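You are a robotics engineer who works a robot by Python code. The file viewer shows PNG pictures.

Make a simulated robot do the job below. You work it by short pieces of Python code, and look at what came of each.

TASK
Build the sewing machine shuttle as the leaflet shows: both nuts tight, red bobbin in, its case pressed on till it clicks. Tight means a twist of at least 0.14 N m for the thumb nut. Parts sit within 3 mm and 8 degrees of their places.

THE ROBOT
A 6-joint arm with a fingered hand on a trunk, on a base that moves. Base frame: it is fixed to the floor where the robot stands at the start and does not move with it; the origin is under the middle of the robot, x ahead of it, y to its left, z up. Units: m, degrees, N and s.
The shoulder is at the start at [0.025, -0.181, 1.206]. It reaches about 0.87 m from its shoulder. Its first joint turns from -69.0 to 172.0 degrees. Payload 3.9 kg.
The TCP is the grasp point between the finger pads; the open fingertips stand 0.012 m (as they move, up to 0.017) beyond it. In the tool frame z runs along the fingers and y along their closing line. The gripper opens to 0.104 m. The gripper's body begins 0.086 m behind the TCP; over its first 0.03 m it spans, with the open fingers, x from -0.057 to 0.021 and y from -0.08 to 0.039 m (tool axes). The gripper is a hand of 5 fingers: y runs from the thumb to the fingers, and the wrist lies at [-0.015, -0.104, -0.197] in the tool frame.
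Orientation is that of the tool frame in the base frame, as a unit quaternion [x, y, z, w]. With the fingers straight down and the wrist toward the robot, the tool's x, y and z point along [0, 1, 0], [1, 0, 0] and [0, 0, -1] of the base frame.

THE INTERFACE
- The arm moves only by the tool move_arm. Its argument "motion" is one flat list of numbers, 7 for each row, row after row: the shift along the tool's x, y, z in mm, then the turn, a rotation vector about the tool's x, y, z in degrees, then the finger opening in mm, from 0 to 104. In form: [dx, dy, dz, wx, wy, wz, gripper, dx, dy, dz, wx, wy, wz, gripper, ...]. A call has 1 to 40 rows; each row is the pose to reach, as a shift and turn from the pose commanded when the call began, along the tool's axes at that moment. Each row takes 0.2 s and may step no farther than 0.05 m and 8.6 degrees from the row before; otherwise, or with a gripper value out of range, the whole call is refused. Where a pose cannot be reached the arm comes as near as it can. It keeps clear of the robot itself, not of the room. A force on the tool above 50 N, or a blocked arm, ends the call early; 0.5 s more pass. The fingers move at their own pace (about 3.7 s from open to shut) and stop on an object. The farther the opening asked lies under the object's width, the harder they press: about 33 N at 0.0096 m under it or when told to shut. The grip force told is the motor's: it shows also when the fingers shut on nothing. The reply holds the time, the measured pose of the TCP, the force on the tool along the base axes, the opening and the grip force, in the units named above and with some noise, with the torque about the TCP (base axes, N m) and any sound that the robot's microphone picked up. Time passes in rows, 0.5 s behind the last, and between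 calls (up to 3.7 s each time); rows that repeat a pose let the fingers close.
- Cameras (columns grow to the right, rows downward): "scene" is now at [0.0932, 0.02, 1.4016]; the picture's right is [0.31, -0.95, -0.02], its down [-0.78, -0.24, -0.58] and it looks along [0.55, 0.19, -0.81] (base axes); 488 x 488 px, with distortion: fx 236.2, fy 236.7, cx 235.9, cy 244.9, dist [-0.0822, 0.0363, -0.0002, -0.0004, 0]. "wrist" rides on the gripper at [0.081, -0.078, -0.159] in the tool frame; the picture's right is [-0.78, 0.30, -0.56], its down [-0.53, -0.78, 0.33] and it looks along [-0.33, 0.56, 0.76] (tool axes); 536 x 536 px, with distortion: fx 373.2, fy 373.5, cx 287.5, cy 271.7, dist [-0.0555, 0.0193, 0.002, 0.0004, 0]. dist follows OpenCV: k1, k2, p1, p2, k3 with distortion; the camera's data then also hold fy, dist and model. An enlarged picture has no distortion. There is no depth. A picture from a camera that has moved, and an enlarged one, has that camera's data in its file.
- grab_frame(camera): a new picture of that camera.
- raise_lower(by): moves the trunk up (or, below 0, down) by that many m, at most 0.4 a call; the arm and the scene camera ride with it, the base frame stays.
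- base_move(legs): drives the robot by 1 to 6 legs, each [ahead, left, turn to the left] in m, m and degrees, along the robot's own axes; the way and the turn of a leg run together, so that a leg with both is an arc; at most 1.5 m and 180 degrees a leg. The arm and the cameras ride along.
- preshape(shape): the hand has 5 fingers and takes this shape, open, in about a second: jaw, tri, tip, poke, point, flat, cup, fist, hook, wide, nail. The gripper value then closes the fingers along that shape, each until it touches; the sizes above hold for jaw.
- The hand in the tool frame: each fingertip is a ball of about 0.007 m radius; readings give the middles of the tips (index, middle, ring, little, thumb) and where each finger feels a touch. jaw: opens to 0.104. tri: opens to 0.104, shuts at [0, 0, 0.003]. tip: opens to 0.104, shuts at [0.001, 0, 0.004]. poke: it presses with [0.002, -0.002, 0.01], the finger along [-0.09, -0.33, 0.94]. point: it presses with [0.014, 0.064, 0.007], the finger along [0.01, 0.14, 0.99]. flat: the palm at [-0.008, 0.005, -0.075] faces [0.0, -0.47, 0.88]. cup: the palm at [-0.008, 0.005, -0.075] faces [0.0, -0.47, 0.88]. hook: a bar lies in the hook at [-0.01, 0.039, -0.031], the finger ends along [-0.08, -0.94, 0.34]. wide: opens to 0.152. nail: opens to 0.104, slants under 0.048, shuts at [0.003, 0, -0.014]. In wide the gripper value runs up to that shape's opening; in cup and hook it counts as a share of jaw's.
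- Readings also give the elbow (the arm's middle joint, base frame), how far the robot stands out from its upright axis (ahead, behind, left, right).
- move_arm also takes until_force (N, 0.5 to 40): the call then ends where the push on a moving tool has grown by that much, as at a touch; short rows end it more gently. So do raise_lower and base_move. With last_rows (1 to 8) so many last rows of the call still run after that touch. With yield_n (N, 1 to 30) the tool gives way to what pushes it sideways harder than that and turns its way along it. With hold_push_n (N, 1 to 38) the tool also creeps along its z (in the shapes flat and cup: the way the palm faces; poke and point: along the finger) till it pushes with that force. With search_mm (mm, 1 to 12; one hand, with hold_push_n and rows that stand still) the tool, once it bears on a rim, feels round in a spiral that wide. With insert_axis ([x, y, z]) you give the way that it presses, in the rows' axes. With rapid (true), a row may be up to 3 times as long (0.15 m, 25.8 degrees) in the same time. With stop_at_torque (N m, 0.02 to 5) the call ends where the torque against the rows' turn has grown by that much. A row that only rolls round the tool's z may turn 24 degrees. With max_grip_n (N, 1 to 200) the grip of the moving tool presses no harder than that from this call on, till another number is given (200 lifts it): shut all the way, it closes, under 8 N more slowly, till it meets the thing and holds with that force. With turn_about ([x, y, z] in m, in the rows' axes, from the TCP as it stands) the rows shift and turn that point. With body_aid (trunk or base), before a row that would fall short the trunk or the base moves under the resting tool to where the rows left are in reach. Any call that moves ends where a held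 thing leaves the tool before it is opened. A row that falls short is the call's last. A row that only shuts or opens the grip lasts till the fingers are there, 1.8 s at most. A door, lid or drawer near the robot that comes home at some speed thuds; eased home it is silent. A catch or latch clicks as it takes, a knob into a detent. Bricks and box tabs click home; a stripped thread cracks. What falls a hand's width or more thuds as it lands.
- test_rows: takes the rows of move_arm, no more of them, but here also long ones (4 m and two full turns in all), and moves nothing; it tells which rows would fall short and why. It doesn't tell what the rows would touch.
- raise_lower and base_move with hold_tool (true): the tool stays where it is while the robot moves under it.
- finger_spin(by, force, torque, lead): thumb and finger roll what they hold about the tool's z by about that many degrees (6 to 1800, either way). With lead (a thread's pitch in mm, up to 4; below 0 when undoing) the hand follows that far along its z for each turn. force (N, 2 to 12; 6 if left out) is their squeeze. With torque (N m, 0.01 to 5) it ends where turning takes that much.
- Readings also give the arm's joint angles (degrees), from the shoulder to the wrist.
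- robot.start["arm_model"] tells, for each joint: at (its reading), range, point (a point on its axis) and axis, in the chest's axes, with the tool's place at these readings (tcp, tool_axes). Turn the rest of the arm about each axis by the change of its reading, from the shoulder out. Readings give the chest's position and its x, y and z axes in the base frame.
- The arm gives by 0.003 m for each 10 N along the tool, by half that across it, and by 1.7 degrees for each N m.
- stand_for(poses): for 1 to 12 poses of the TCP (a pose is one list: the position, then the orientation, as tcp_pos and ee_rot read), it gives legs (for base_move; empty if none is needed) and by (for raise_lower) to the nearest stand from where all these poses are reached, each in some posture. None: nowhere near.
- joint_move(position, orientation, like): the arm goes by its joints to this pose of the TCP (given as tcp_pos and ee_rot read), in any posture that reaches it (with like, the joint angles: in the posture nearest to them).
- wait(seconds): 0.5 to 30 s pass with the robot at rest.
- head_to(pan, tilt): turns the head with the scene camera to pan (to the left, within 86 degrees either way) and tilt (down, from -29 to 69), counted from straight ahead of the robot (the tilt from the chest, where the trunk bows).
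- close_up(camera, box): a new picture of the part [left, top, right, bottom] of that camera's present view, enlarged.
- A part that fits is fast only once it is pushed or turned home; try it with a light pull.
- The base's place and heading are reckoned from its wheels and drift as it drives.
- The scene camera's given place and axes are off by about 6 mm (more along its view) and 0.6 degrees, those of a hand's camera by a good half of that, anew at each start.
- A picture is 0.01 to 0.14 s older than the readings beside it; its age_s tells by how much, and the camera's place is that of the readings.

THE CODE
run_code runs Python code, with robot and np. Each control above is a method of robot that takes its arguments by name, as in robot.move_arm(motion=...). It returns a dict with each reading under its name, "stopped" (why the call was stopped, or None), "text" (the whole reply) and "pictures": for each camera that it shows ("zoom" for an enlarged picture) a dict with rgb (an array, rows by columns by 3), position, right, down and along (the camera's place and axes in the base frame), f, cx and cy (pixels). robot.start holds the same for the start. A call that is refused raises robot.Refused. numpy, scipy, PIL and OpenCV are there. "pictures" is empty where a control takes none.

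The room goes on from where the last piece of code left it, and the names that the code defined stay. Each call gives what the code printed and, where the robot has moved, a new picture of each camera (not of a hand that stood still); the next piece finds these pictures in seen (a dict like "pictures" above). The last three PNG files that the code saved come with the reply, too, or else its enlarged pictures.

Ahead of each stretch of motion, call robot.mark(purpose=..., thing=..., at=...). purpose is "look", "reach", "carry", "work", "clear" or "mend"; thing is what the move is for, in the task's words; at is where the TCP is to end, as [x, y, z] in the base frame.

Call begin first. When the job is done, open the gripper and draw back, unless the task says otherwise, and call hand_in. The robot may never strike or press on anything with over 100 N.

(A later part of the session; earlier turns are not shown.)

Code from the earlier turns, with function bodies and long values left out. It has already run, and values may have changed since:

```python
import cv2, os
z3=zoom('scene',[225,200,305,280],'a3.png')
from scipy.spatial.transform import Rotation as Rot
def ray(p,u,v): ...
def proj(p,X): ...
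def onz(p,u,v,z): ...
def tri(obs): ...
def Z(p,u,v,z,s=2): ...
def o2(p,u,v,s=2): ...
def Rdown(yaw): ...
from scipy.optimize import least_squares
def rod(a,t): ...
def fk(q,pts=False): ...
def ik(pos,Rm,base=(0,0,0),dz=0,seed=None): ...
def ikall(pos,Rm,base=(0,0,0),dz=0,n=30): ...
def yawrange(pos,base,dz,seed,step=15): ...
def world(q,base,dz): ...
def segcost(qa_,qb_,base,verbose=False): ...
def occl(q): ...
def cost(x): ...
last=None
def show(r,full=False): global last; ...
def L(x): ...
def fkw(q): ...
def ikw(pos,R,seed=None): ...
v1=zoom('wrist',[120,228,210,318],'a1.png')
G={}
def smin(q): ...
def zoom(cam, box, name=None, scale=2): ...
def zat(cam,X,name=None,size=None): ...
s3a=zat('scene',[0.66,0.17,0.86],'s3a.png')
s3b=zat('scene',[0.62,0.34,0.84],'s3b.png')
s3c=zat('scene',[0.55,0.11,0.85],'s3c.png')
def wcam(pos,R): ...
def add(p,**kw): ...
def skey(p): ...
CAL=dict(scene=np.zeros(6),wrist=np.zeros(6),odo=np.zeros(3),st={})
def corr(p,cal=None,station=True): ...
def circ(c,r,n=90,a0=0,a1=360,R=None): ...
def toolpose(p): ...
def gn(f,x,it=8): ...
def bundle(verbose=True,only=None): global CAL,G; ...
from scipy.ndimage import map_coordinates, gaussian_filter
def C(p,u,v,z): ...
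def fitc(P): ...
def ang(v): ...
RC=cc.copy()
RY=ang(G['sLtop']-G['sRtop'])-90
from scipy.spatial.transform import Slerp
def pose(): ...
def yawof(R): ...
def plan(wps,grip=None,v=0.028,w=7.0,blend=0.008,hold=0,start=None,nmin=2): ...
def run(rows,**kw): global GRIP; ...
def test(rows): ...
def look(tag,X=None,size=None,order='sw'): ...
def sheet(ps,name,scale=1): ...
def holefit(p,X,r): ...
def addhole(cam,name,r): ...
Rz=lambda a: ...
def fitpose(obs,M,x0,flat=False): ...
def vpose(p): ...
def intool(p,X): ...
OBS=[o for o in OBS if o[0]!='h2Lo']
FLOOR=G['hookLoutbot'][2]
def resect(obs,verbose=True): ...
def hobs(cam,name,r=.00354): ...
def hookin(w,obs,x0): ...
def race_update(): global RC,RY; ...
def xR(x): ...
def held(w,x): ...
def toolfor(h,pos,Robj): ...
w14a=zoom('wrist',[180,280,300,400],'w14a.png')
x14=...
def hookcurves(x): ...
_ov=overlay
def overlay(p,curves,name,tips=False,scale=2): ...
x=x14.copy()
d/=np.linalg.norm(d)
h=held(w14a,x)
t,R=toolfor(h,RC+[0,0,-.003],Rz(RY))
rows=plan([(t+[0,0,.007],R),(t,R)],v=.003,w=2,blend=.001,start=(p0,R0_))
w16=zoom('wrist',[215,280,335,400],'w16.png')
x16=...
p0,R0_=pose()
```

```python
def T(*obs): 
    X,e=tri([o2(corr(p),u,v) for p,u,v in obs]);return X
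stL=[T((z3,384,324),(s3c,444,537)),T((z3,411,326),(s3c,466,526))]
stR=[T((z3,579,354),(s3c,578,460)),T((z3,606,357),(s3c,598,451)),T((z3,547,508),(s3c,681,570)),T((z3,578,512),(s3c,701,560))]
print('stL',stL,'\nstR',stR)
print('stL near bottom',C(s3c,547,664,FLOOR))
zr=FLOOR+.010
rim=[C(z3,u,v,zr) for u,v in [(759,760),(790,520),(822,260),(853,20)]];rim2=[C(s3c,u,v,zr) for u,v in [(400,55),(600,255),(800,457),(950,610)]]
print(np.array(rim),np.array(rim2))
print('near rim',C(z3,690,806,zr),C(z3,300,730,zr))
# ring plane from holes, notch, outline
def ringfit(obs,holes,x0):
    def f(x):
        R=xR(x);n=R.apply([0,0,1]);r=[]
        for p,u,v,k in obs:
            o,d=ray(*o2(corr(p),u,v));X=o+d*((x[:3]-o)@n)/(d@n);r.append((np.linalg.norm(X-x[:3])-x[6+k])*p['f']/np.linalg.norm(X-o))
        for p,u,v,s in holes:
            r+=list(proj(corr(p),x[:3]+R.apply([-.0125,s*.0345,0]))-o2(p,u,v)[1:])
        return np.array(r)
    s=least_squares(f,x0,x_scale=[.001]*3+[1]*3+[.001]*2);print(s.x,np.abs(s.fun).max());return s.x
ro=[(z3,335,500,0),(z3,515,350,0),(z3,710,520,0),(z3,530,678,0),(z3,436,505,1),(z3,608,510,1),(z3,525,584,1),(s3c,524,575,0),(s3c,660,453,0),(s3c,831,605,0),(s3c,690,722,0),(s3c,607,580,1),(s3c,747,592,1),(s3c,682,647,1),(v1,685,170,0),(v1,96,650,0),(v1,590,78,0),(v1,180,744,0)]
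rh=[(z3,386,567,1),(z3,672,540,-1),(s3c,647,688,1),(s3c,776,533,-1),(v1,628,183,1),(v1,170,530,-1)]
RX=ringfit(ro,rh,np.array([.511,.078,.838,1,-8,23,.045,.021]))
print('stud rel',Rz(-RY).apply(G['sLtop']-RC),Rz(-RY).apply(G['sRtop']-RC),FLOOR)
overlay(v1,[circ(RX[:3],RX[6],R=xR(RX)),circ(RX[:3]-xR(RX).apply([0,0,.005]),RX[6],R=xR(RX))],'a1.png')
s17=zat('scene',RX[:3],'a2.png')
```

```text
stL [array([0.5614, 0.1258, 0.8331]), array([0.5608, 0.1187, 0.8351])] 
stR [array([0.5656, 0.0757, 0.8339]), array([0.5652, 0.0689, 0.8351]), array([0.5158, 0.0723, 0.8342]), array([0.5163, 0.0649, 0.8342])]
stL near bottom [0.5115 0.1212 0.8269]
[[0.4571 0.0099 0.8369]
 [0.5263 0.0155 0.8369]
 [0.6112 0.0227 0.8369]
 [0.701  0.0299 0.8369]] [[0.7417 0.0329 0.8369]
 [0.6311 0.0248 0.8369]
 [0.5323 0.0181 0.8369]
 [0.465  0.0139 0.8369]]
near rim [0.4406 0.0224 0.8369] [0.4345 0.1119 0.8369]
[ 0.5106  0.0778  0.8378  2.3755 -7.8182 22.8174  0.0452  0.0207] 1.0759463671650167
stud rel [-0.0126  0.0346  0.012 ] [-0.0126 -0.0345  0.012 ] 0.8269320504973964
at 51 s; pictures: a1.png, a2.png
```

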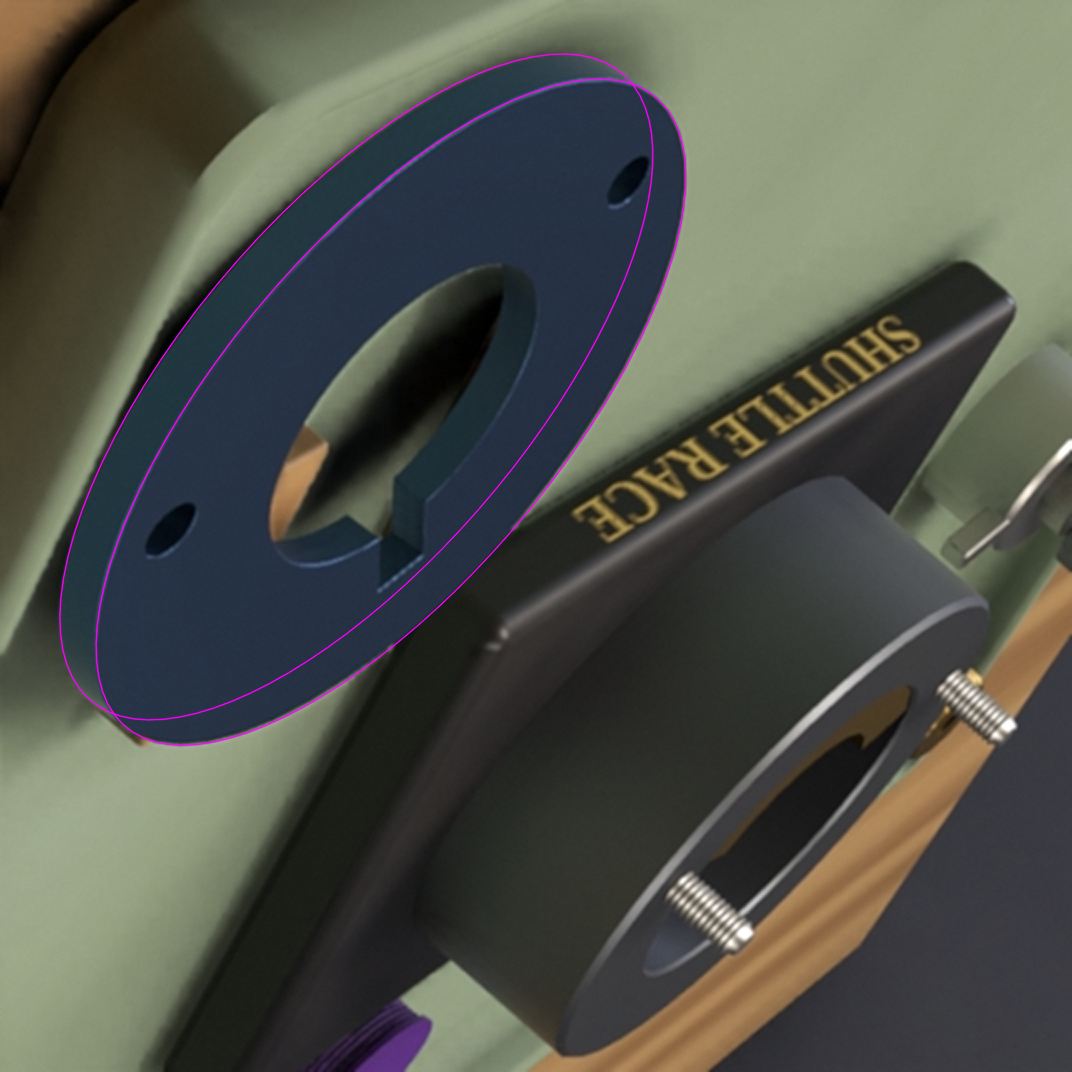

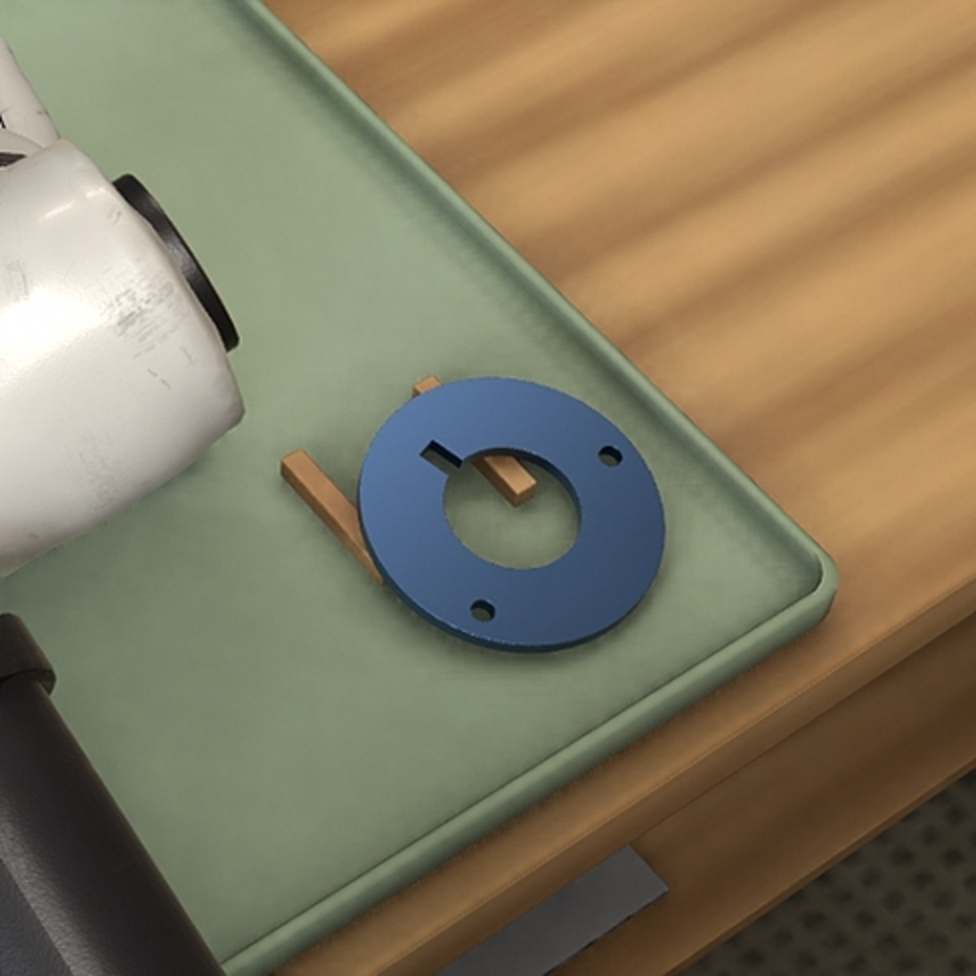

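```python
RG=Rot.from_rotvec([RX[3],RX[4],0],degrees=True)*Rdown(-45)
tg=RX[:3]+xR(RX).apply([0,0,.002])
for dz in [0,.05,.09]:
    q,e=ikw(tg+[0,0,dz],RG);print(q.round(0),e,smin(q))
print(ikw(RC+[0,0,.01],Rdown(-63)),ikw(RC+[0,0,.05],Rdown(-63)))
robot.mark(purpose='clear',thing='shuttle hook',at=L(RC+[0,0,.05]))
r=run([[0,0,0,0,0,0,11]],max_grip_n=12)
w18=zoom('wrist',[215,280,335,400],'w18.png')
```

```text
[-10.  24.   0. 104.  -8. -65.  63.] 5.883719907622129e-12 0.09210172116962886
[-10.  29.   0. 113.  -4. -73.  64.] 9.848161558563002e-12 0.07554872055809311
[ -9.  33.   0. 118.   0. -80.  65.] 3.838652666235528e-13 0.06036350765125919
(array([ 24.8994,  -4.3906,   0.    ,  75.1111, -38.018 , -84.8754,  66.4316]), np.float64(3.573307207762565e-13)) (array([ 26.6865,  -4.6788,   0.    ,  80.1209, -38.1013, -90.3485,  62.4005]), np.float64(2.8407579722336627e-11))
t: 52.2
tcp_pos: [0.63, 0.206, 0.8809]
ee_rot: [0.678, 0.707, -0.031, 0.197]
wrist_force: [0.5, 0.1, 0.2]
mean force: [-0.07, -0.11, -0.21]
torque: [-0.03, 0.01, -0.02]
grip_width: 0.0115
gripper_force: 0.0
fingertips: [[0.0011, 0.0129, 0.0036], [-0.0079, -0.0026, -0.056], [-0.025, -0.0047, -0.0634], [-0.0369, -0.0059, -0.0681], [-0.0002, -0.0119, 0.0024]]
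touch: [-, -, -, -, [0.0023, -0.0199, 0.0047]]
joint angles: [7.8, 0.1, 0.0, 95.8, -18.3, -52.9, -1.2]
joints allow a turn about the tool's z of: [160.0, -180.0]
stopped: None
pose [0.6306 0.2054 0.8774] yaw 4.73 z [ 0.2415 -0.3107 -0.9193]
at 52 s; pictures: scene, wrist, w18.png
```

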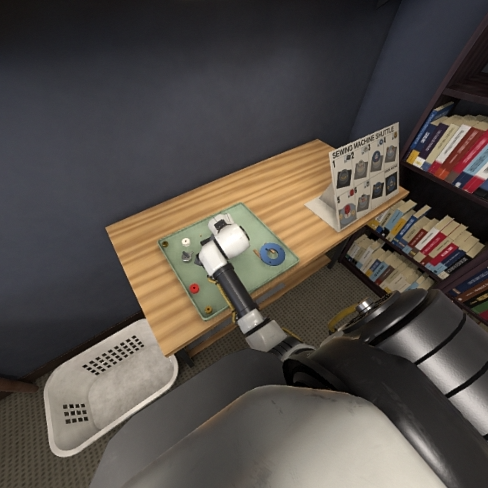

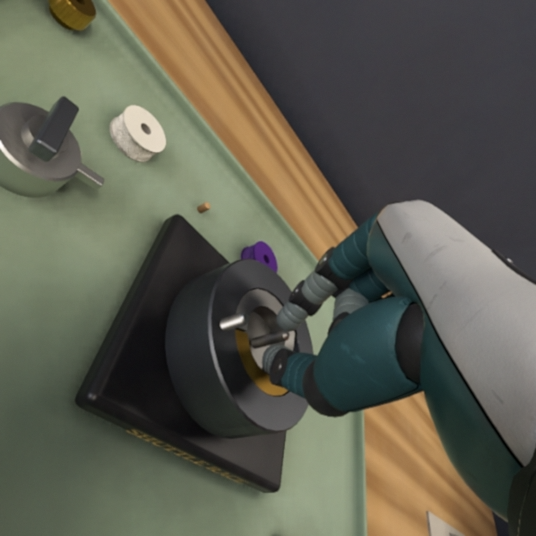

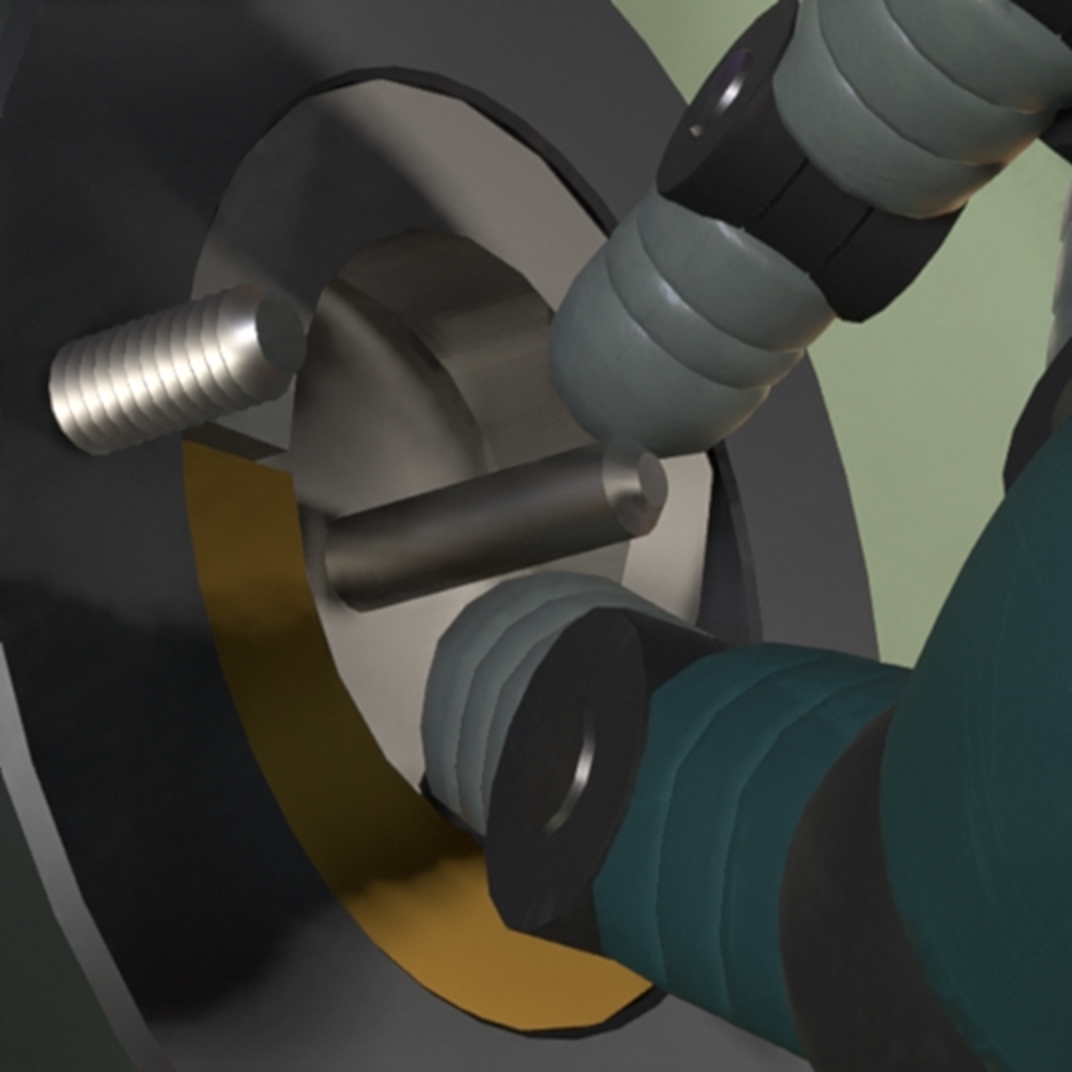

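```python
p0,R0_=pose();sl=Slerp([0,1],Rot.concatenate([R0_,RG]))
rows=plan([(p0+[.001,0,.034],None),((p0+tg)/2*[1,1,0]+[0,0,.925],sl(.6)),(tg+[0,0,.045],RG)],lambda s:11 if s<.1 else 104,v=.016,w=6,blend=.008,start=(p0,R0_));print(len(rows))
if 'every row' in test(rows):
    robot.mark(purpose='reach',thing='blue ring',at=L(tg))
    r=run(rows)
    r=robot.preshape(shape='tri');show(r);GRIP=104
    s19,w19=look(19,RX[:3],220)
```

```text
16
every row is in reach
fingertips at the last pose, as now bent (base frame): [[0.52, 0.071, 0.885], [0.494, 0.074, 0.942], [0.48, 0.063, 0.947], [0.47, 0.055, 0.95], [0.501, 0.088, 0.884]]
t: 56.3
tcp_pos: [0.5087, 0.0791, 0.8871]
ee_rot: [0.921, 0.384, 0.068, 0.006]
wrist_force: [0.0, -0.3, 0.2]
torque: [0.0, -0.01, 0.0]
grip_width: 0.0987
gripper_force: 0.1
fingertips: [[-0.0001, 0.0582, 0.0016], [-0.0082, -0.0026, -0.0484], [-0.0253, -0.0075, -0.055], [-0.0357, -0.0077, -0.0618], [-0.0002, -0.0594, 0.0012]]
joint angles: [-9.8, 27.6, 0.0, 113.1, -4.6, -74.2, 63.0]
joints allow a turn about the tool's z of: [70.0, -160.0]
stopped: None
pose [0.5093 0.0805 0.8865] yaw -44.96 z [ 0.1319  0.0386 -0.9905]
t: 57.2
tcp_pos: [0.5089, 0.0792, 0.8871]
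ee_rot: [0.921, 0.384, 0.068, 0.006]
wrist_force: [-0.7, 0.5, -0.3]
torque: [0.02, -0.03, 0.01]
grip_width: 0.0983
gripper_force: 0.1
fingertips: [[0.009, 0.0587, 0.0033], [-0.0103, 0.053, 0.0038], [-0.0253, -0.0075, -0.055], [-0.0357, -0.0077, -0.0618], [-0.0002, -0.0594, 0.0012]]
joint angles: [-9.8, 27.6, 0.0, 113.1, -4.7, -74.2, 63.0]
stopped: None
at 57 s; pictures: scene, wrist, s19.png, w19.png
```

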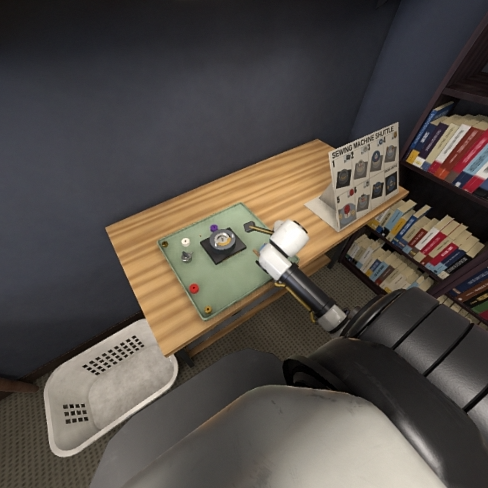

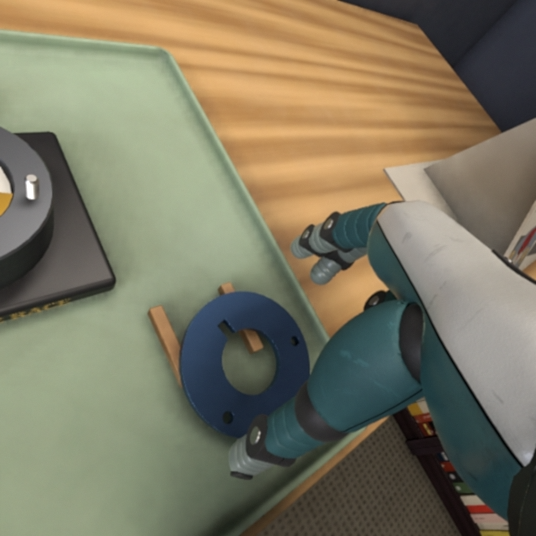

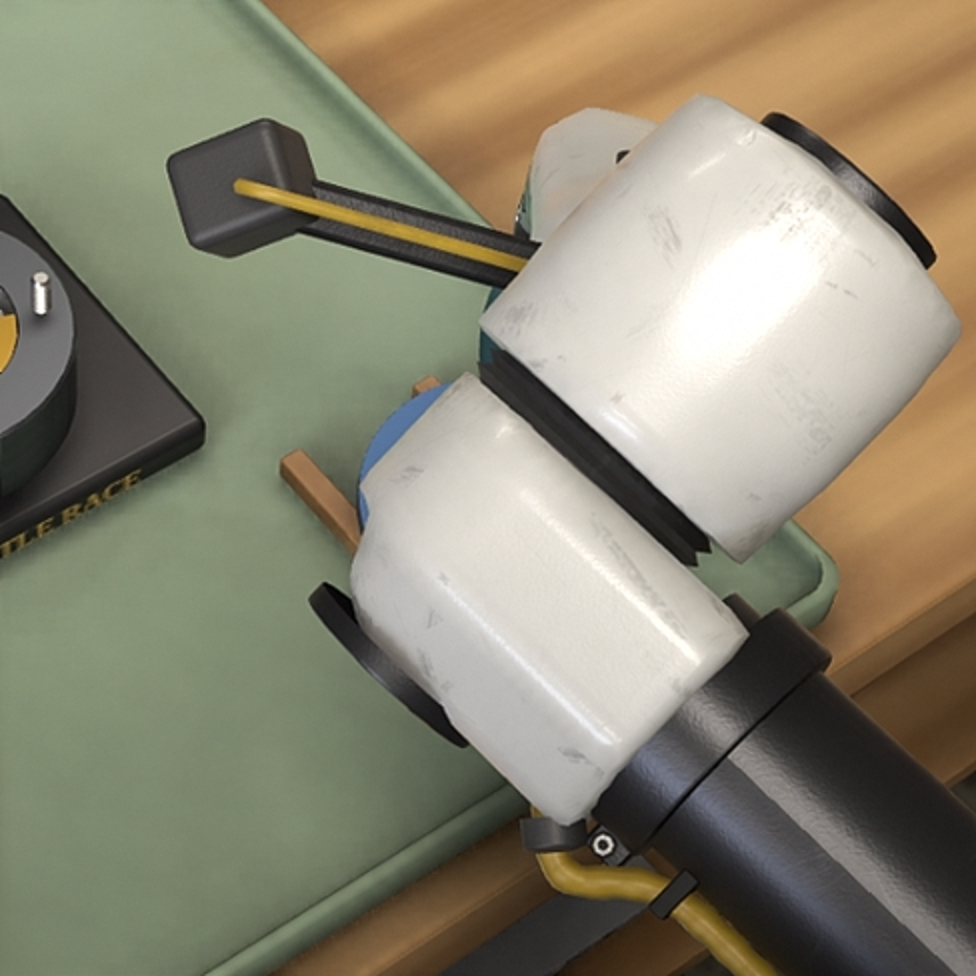

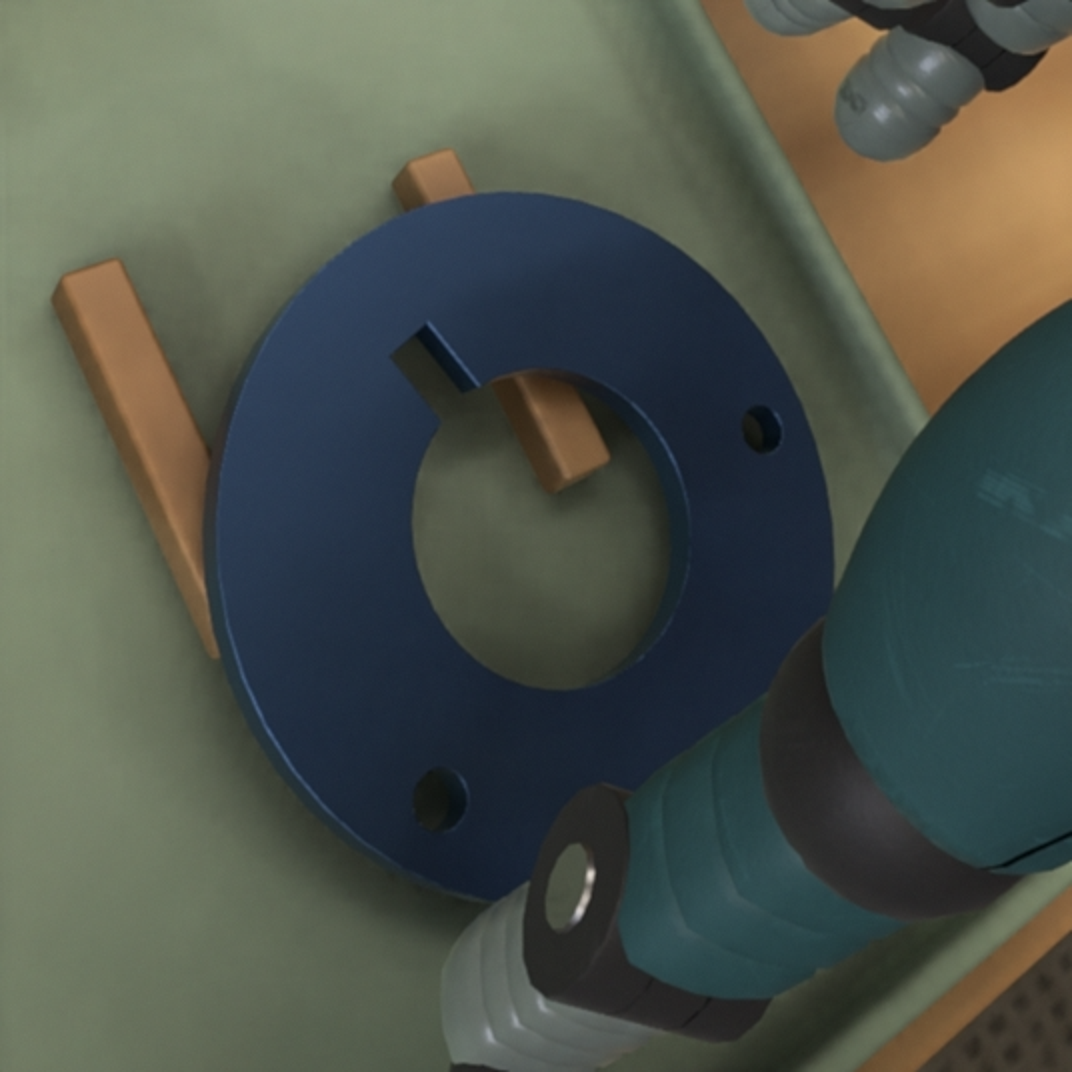

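```python
w19s=zat('wrist',G['sRtop']);X,rf,sd,uv=holefit(w19s,G['sRtop'],.0021);print((X-G['sRtop'])*1000,rf,sd)
if sd<.1: OBS.append(('sRtop',w19s,uv[0],uv[1]))
add(w19,holeL=(440,799),holeR=(762,429),notchL=(389,355),notchR=(429,321))
bundle(only=['holeL','holeR','sRtop']);race_update()
ro+=[(w19,216,550,0),(w19,510,191,0),(w19,833,560,0),(w19,412,520,1),(w19,691,535,1),(w19,560,690,1)]
rh+=[(w19,440,799,1),(w19,762,429,-1)]
RX=ringfit(ro,rh,RX)
s19r=zat('scene',RC,'s19r.png')
RG=Rot.from_rotvec([RX[3],RX[4],0],degrees=True)*Rdown(-45)*Rot.from_euler('x',1,degrees=True)
tg=RX[:3]-RG.apply([0,-.0012,-.002])
print('tips over floor',[(tg+RG.apply(t))[2]-FLOOR for t in np.array(last['fingertips'])[[0,1,4]]],intool(w19,RX[:3]))
rows=plan([(tg-RG.apply([0,0,.018]),RG),(tg,RG)],v=.008,blend=.003,start=vpose(w19));print(rows[-1])
r=run(rows,until_force=3)
w20=zat('wrist',RX[:3],'w20.png',260)
```

```text
[0.3532 0.5331 0.    ] 0.0020253783766066872 0.01841614677680997
cost 119.67200392168512 213
scene [-0.0188  1.2758  6.2059] [ 0.4936 -0.5125  0.0146]
wrist [-2.5256  1.0781 -2.911 ] [0.1849 0.1825 0.256 ]
odo [-0.0025  0.0045 -0.0028] max station 1.3
holeL [0.4859 0.1049 0.8356] [0.5 0.5 0.6]
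holeR [0.5127 0.0413 0.8365] [0.5 0.5 0.6]
sRtop [0.6216 0.1732 0.8822] [0.4 0.3 0.5]
big [('sRtop', ('wrist', 7.5), array([-0.3,  3. ]))]
tips [ 0.3 -1.1 -0.4  0.7  0.4  1.2 -0.3  0.1  0.4  2.3  1.  -0.7 -0.4 -0.4  0.1 -1.7]
race [0.6312 0.2086 0.8702] 4.914507562340859
[ 0.5107  0.0779  0.8378  2.4368 -7.8736 22.8729  0.0452  0.0207] 1.1926521582782073
tips over floor [np.float64(0.009702436998167752), np.float64(0.0064771213768164415), np.float64(0.004760476414719328)] [-0.0067 -0.0008  0.0477]
[ -6.6925   0.3229  49.7135   0.9513   0.3399   0.2773 104.    ]
t: 59.6
tcp_pos: [0.5125, 0.0775, 0.8379]
ee_rot: [0.922, 0.381, 0.072, -0.002]
wrist_force: [-0.9, 1.1, 3.1]
torque: [0.01, 0.05, 0.0]
grip_width: 0.1012
gripper_force: 0.0
fingertips: [[0.009, 0.0587, 0.0033], [-0.0092, 0.0587, 0.0041], [-0.0253, -0.0075, -0.055], [-0.0357, -0.0077, -0.0618], [0.0002, -0.0604, 0.0013]]
touch: [-, [-0.013, 0.0653, 0.0016], -, -, [-0.0006, -0.0599, 0.0081]]
joint angles: [-9.7, 24.4, 0.0, 104.6, -6.7, -65.8, 63.2]
joints allow a turn about the tool's z of: [90.0, -170.0]
stopped: None
pose [0.5121 0.0777 0.838 ] yaw -45.32 z [ 0.1314  0.0577 -0.9896]
at 60 s; pictures: scene, wrist, s19r.png, w20.png
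```

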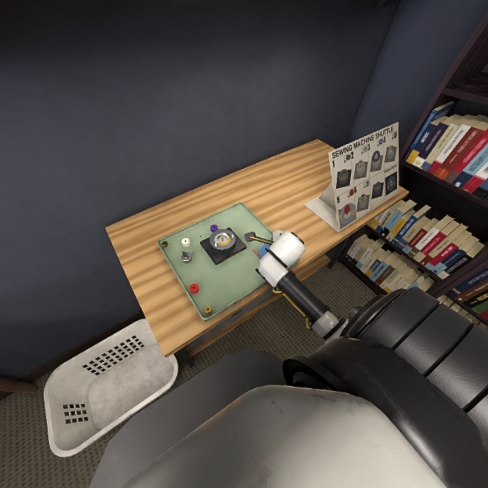

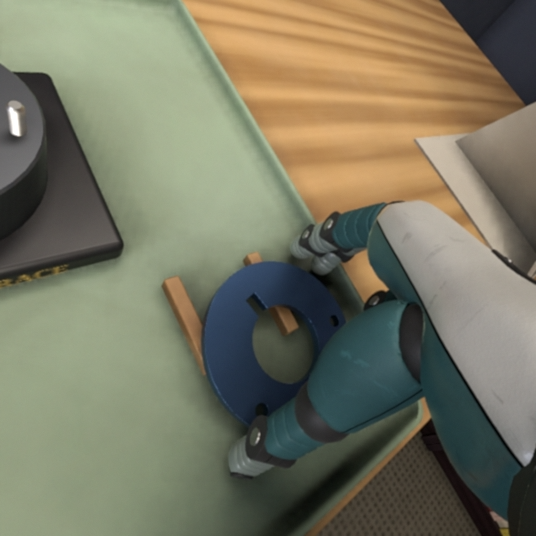

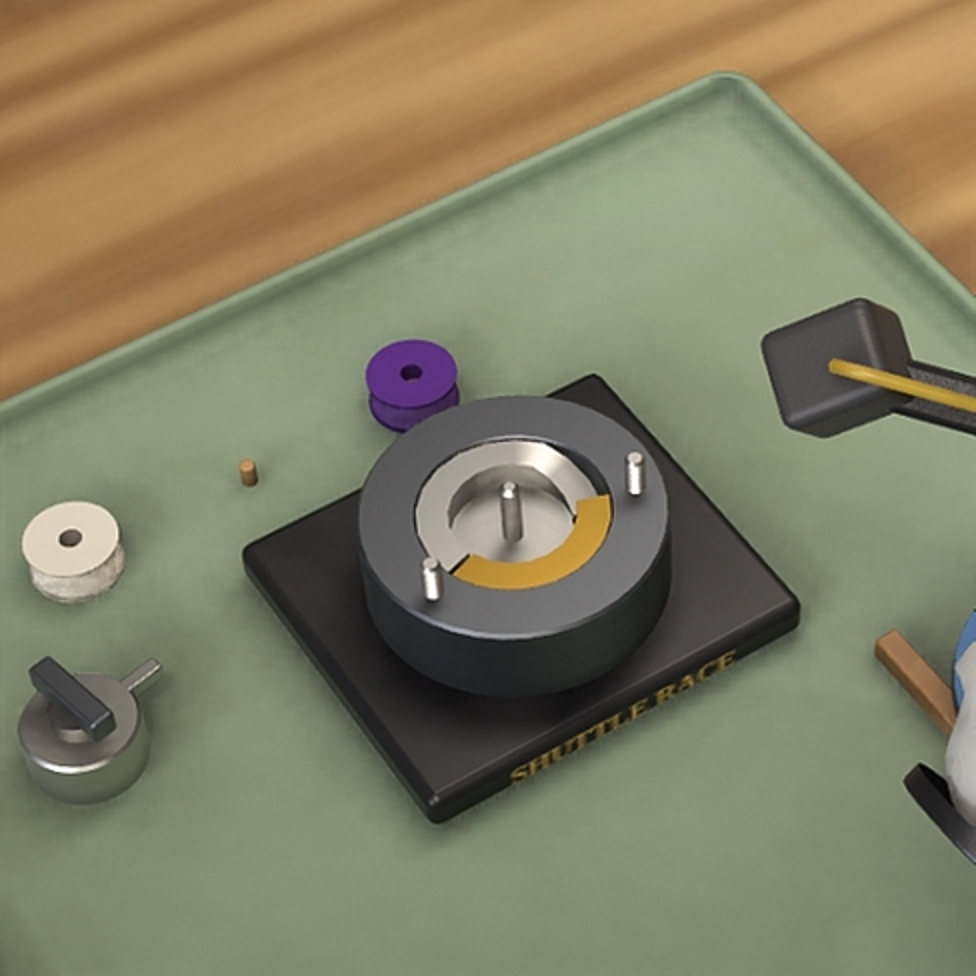

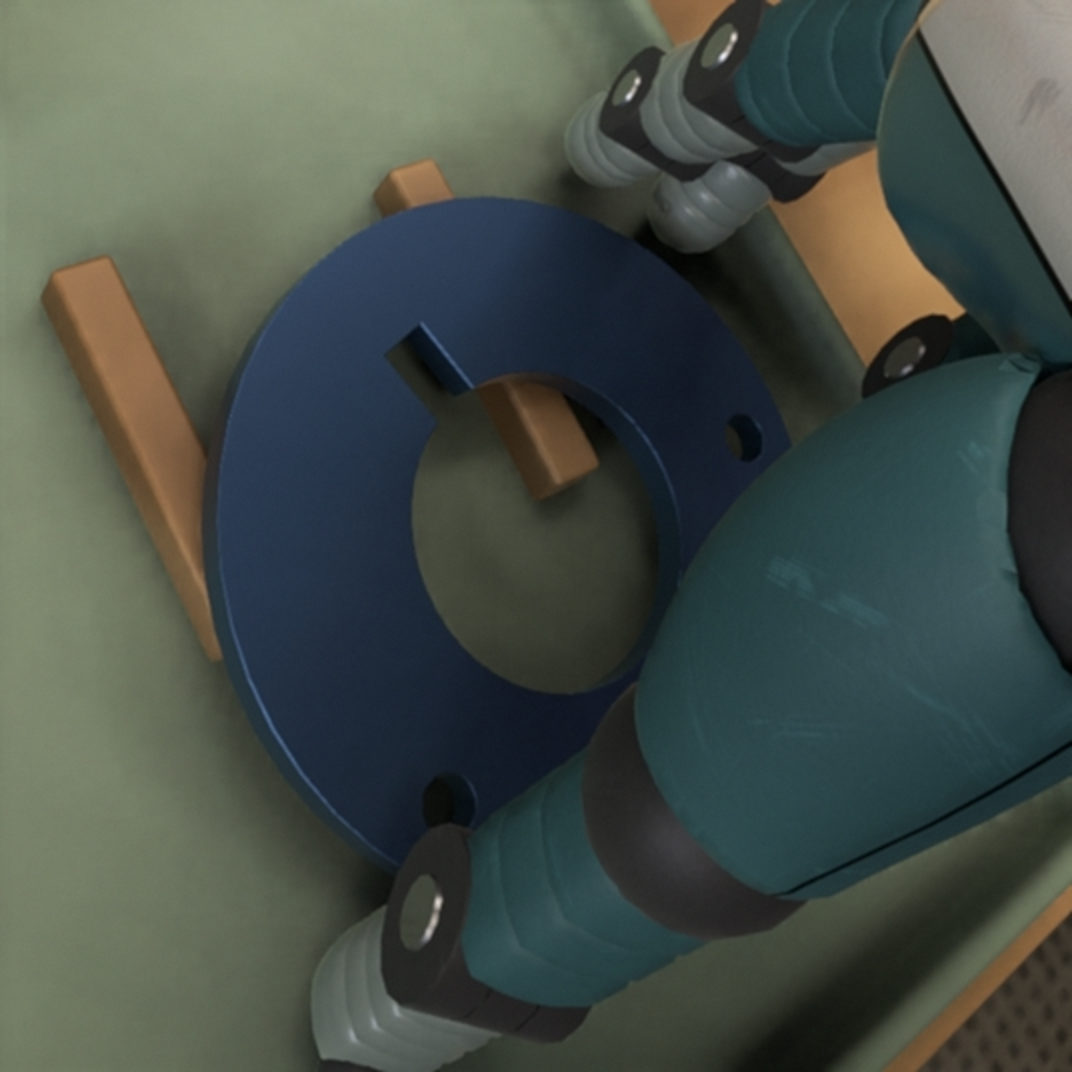

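```python
r=run([[0,-1.2,-3.7,0,0,0,100],[0,-1.2,-3.7,0,0,0,70],[0,-1.2,-3.7,0,0,0,70]],max_grip_n=12)
w21=zat('wrist',RX[:3],'w21.png',260)
```

```text
t: 61.1
tcp_pos: [0.5107, 0.078, 0.8416]
ee_rot: [0.922, 0.38, 0.07, -0.003]
wrist_force: [-0.8, 0.5, 0.7]
mean force: [-0.46, 0.39, 0.83]
torque: [0.02, 0.05, -0.01]
grip_width: 0.0892
gripper_force: 12.0
fingertips: [[0.0084, 0.0476, 0.005], [-0.0089, 0.0491, 0.0044], [-0.0255, -0.0065, -0.06], [-0.0366, -0.0076, -0.0673], [0.0001, -0.0528, 0.0022]]
touch: [[0.0088, 0.0429, 0.0039], [-0.0098, 0.0443, 0.0043], -, -, [0.0004, -0.0479, 0.0029]]
joint angles: [-9.9, 24.5, 0.0, 105.3, -6.6, -66.3, 63.3]
joints allow a turn about the tool's z of: [80.0, -170.0]
stopped: None
pose [0.5107 0.0781 0.8393] yaw -45.29 z [ 0.1286  0.0584 -0.99  ]
at 61 s; pictures: scene, wrist, w21.png
```

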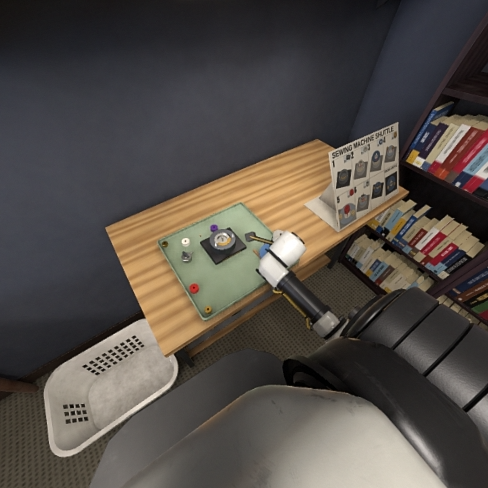

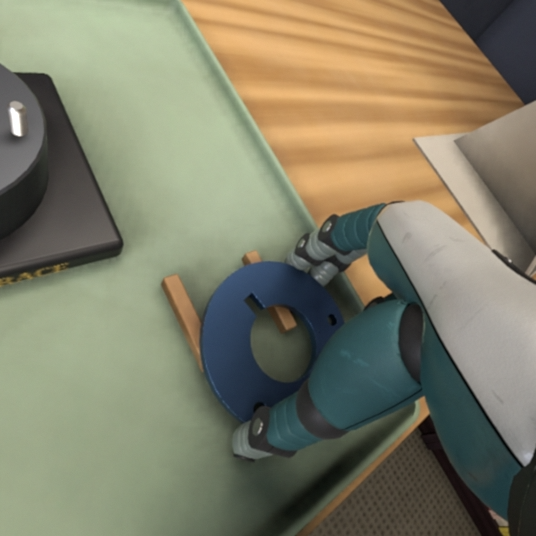

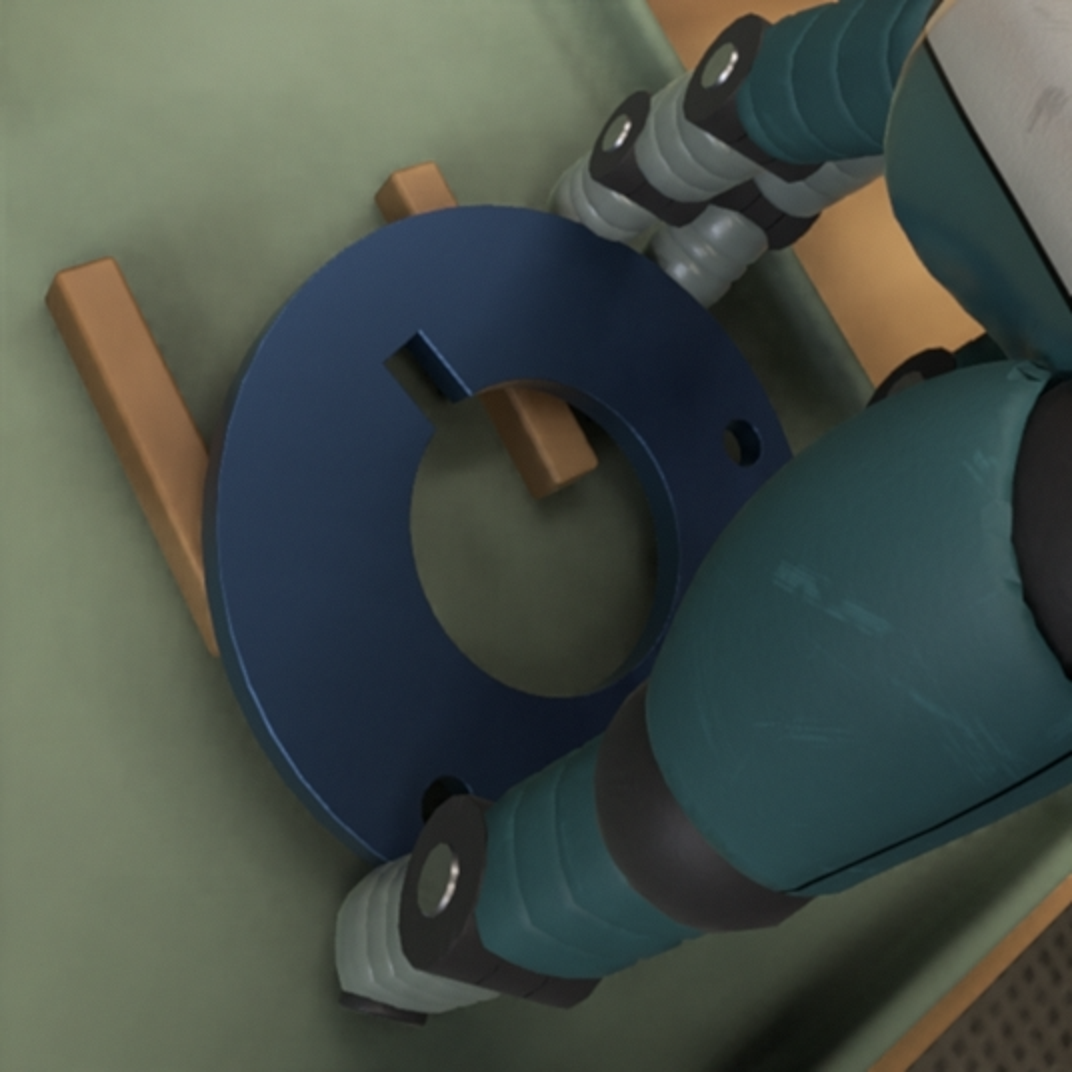

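```python
h=held(w21,RX+[-.001,.001,0,0,0,0,0,0])
t,R=toolfor(h,RC+[0,0,.024],Rz(RY));print(t,yawof(R))
p0,R0_=vpose(w21);sl=Slerp([0,1],Rot.concatenate([R0_,R]))
m=p0+.35*(t-p0);m[2]=.905;m2=p0+.92*(t-p0);m2[2]=.908
rows=plan([(p0+[0,0,.025],None),(m,sl(.6)),(m2,R),(t,R)],v=.018,w=5,blend=.01,start=(p0,R0_));print(len(rows))
if 'every row' in test(rows):
    robot.mark(purpose='carry',thing='blue ring',at=L(t-[0,0,.019]))
    r=run(rows)
    s22,w22=look(22,RC+[0,0,.018],200)
```

```text
[0.6321 0.2075 0.8957] -63.1313495040808
15
every row is in reach
fingertips at the last pose, as now bent (base frame): [[0.661, 0.168, 0.891], [0.646, 0.159, 0.892], [0.607, 0.201, 0.958], [0.597, 0.197, 0.964], [0.609, 0.253, 0.895]]
t: 65.3
tcp_pos: [0.6333, 0.2061, 0.8978]
ee_rot: [0.973, 0.232, 0.002, -0.011]
wrist_force: [-0.4, -0.1, -0.9]
torque: [0.0, 0.0, 0.01]
grip_width: 0.0894
gripper_force: 11.8
fingertips: [[0.0088, 0.048, 0.0054], [-0.0089, 0.0491, 0.0044], [-0.0255, -0.0042, -0.0649], [-0.0378, -0.0051, -0.0709], [0.0001, -0.0528, 0.0022]]
touch: [[0.0098, 0.0426, 0.0034], [-0.0081, 0.0441, 0.0037], -, -, [-0.0002, -0.047, 0.0014]]
joint angles: [25.7, -4.1, 0.0, 78.1, -36.7, -88.1, 64.4]
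joints allow a turn about the tool's z of: [80.0, -180.0]
stopped: None
pose [0.6336 0.2056 0.8958] yaw -63.13 z [-0.0019  0.0183 -0.9998]
at 65 s; pictures: scene, wrist, s22.png, w22.png
```

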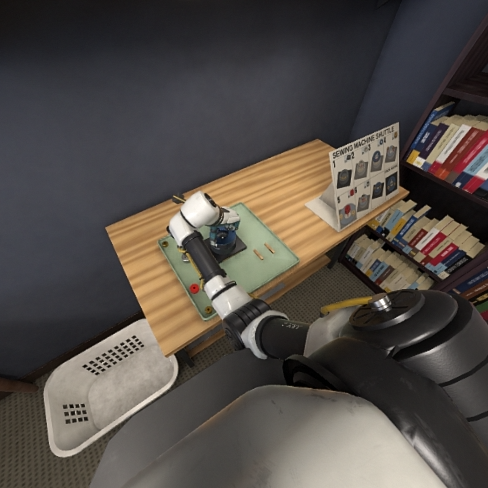

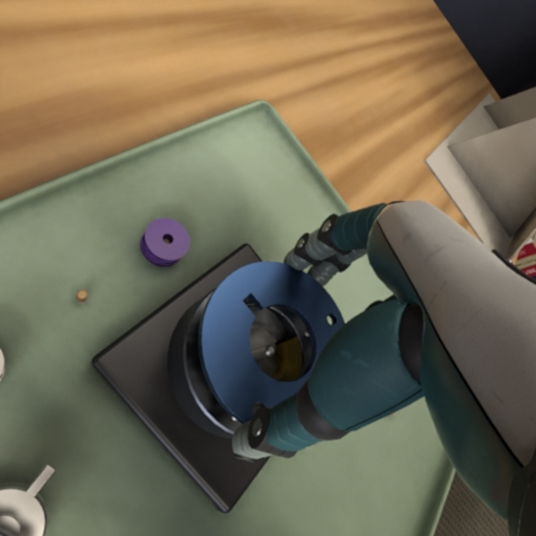

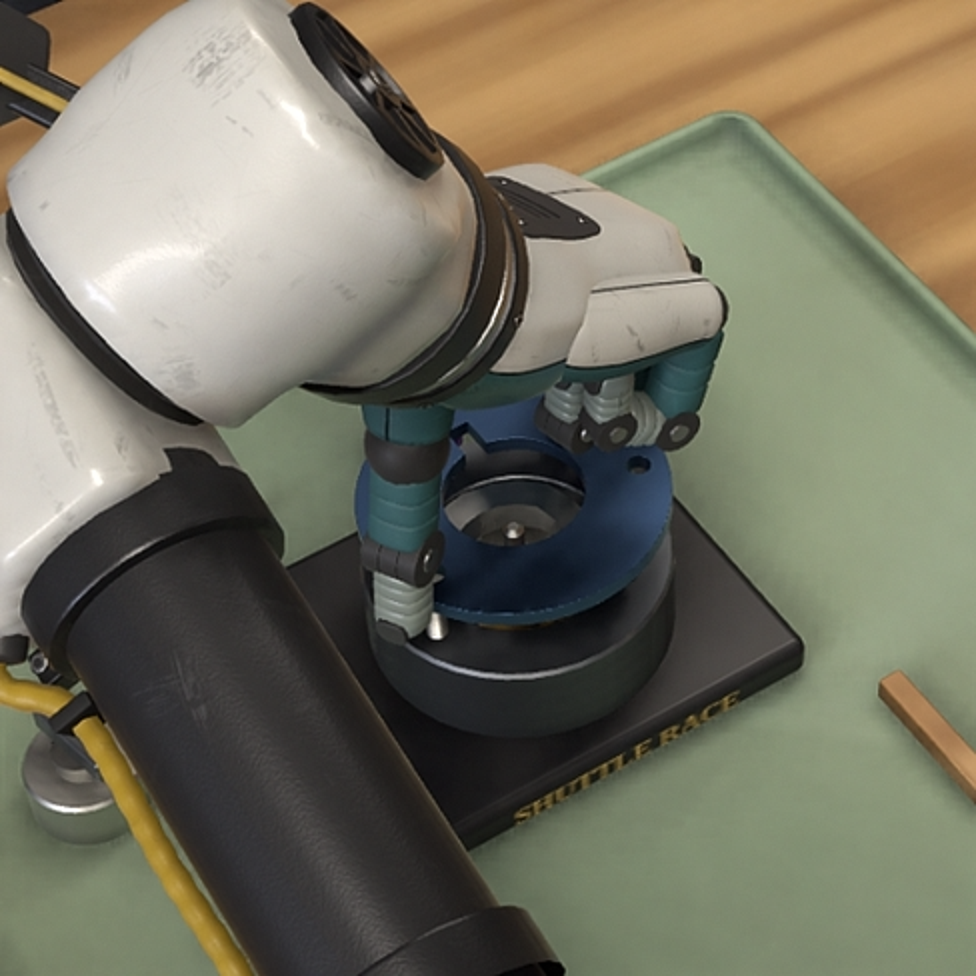

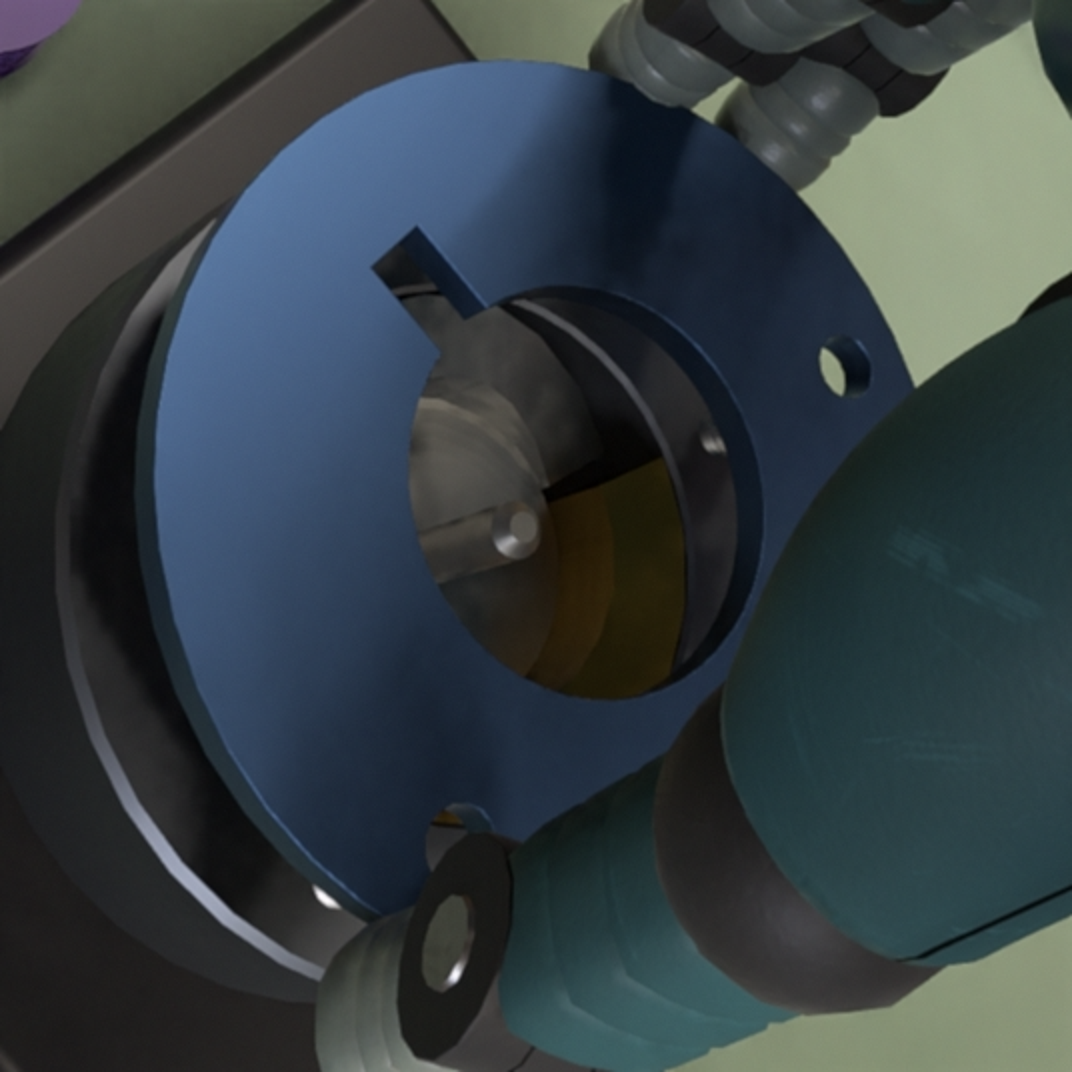

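```python
def ortho(p,X,half=.012,n=61):
    g=np.linspace(-half,half,n);P=np.array([[X[0]+a,X[1]+b,X[2]] for a in g for b in g]);uv=proj(corr(p),P)
    if uv.min()<2 or uv.max()>p['rgb'].shape[0]-3: return None
    return map_coordinates(p['rgb'].astype(float).mean(2),[uv[:,1],uv[:,0]],order=3).reshape(n,n).astype(np.float32)
SM=[(s3a,C(s3a,725,698,.835)),(s3a,C(s3a,560,808,.832)),(s3a,C(s3a,365,895,.835)),(s3a,C(s3a,655,172,.836)),(s3a,C(s3a,815,730,.834)),(s3a,C(s3a,178,562,.832)),(s3a,G['purple']),(s3b,G['white'])]
def scene_resect():
    obs=[]
    for ref,X in SM:
        p=zat('scene',X);CAL['st'].pop(skey(p),None)
        a=ortho(ref,X,.010,51);b=ortho(p,X,.014,71)
        if a is None or b is None: continue
        m=cv2.matchTemplate(b,a,cv2.TM_CCOEFF_NORMED);i,j=np.unravel_index(m.argmax(),m.shape)
        if m.max()<.93 or min(i,j)<1 or max(i,j)>19: continue
        di=(m[i-1,j]-m[i+1,j])/2/(m[i-1,j]-2*m[i,j]+m[i+1,j]);dj=(m[i,j-1]-m[i,j+1])/2/(m[i,j-1]-2*m[i,j]+m[i,j+1])
        uv=proj(corr(p),X+np.array([i+di-10,j+dj-10,0])*.0004);obs.append((X,p,uv[0],uv[1]))
    print('scene marks',len(obs));resect(obs*9,False);print(np.array([proj(corr(p),X)-(u,v) for X,p,u,v in obs]).round(2).tolist())
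def edgefit(views,x0,prior=None,widths=(6,3,2),scale=None):
    """views: list of (picture, fn(x)->list of 3D polylines)"""
    x=np.array(x0,float);scale=scale or [.001]*3+[1]*3+[.001]*(len(x)-6)
    ims=[gaussian_filter(np.sqrt(p['rgb'].astype(float)),(.8,.8,0)) for p,_ in views]
    for wd in widths:
        T_=[]
        for (p,fn),im in zip(views,ims):
            c=corr(p);tt=[]
            for cv in fn(x):
                uv=proj(c,cv);d=np.gradient(uv,axis=0);n=np.c_[-d[:,1],d[:,0]];n/=np.linalg.norm(n,axis=1)[:,None]
                s=np.linspace(-wd,wd,int(wd*20)+1);Q=uv[:,None]+s[None,:,None]*n[:,None]
                v=np.array([map_coordinates(im[...,k],[Q[...,1],Q[...,0]],order=3,mode='nearest') for k in range(3)])
                g=np.linalg.norm(np.gradient(v,axis=2),axis=0)*10;k=g.argmax(1)
                ok=(k>0)&(k<len(s)-1)&(g.max(1)>.25)&(uv.min(1)>2)&(uv.max(1)<im.shape[0]-3)
                tt.append((uv+s[k][:,None]*n,n,ok))
            T_.append((c,fn,tt))
        def f(x):
            r=[((proj(c,cv)-q)*n).sum(1)[ok] for c,fn,tt in T_ for cv,(q,n,ok) in zip(fn(x),tt)]
            if prior: r.append(prior(x))
            return np.concatenate(r)
        s=least_squares(f,x,x_scale=scale,loss='cauchy',f_scale=wd/5);x=s.x
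    print('edgefit',x,'n',len(s.fun),'med',np.median(np.abs(s.fun)).round(2));return x
def line(a,b,n=8): return np.linspace(a,b,n)
def ringcurves(x,a0=-75,a1=108):
    R=xR(x);o=x[:3];W=lambda v:o+R.apply(v)
    return [circ(o,.0452,60,a0,a1,R),circ(o,.0207,50,15,345,R),circ(W([-.0126,-.03455,0]),.0036,20,0,342,R),circ(W([-.0126,.03455,0]),.0036,20,0,342,R),
            W(line([.022,.0037,0],[.030,.0037,0])),W(line([.022,-.0037,0],[.030,-.0037,0]))]
# check the model on the unhidden ring first
xa=edgefit([(w19,lambda x:ringcurves(x,-130,108)),(z3,lambda x:ringcurves(x,-80,80)),(v1,lambda x:ringcurves(x,-100,100))],RX[:6])
overlay(w19,ringcurves(xa),'a0.png')
scene_resect()
w22h=zat('wrist',G['horn1']);overlay(w22h,[[G['horn1']],[G['horn2']],[G['horn3']]],'a1.png')
overlay(w22,[[G['drvRin']],[G['drvRout']]],'a2.png')
```

```text
edgefit [ 0.5107  0.078   0.8376  2.295  -7.5796 22.8038] n 489 med 0.38
scene marks 4
[[-0.09, -0.05], [0.16, 0.07], [0.08, 0.13], [-0.14, -0.15]]
at 65 s; pictures: a0.png, a1.png, a2.png
```

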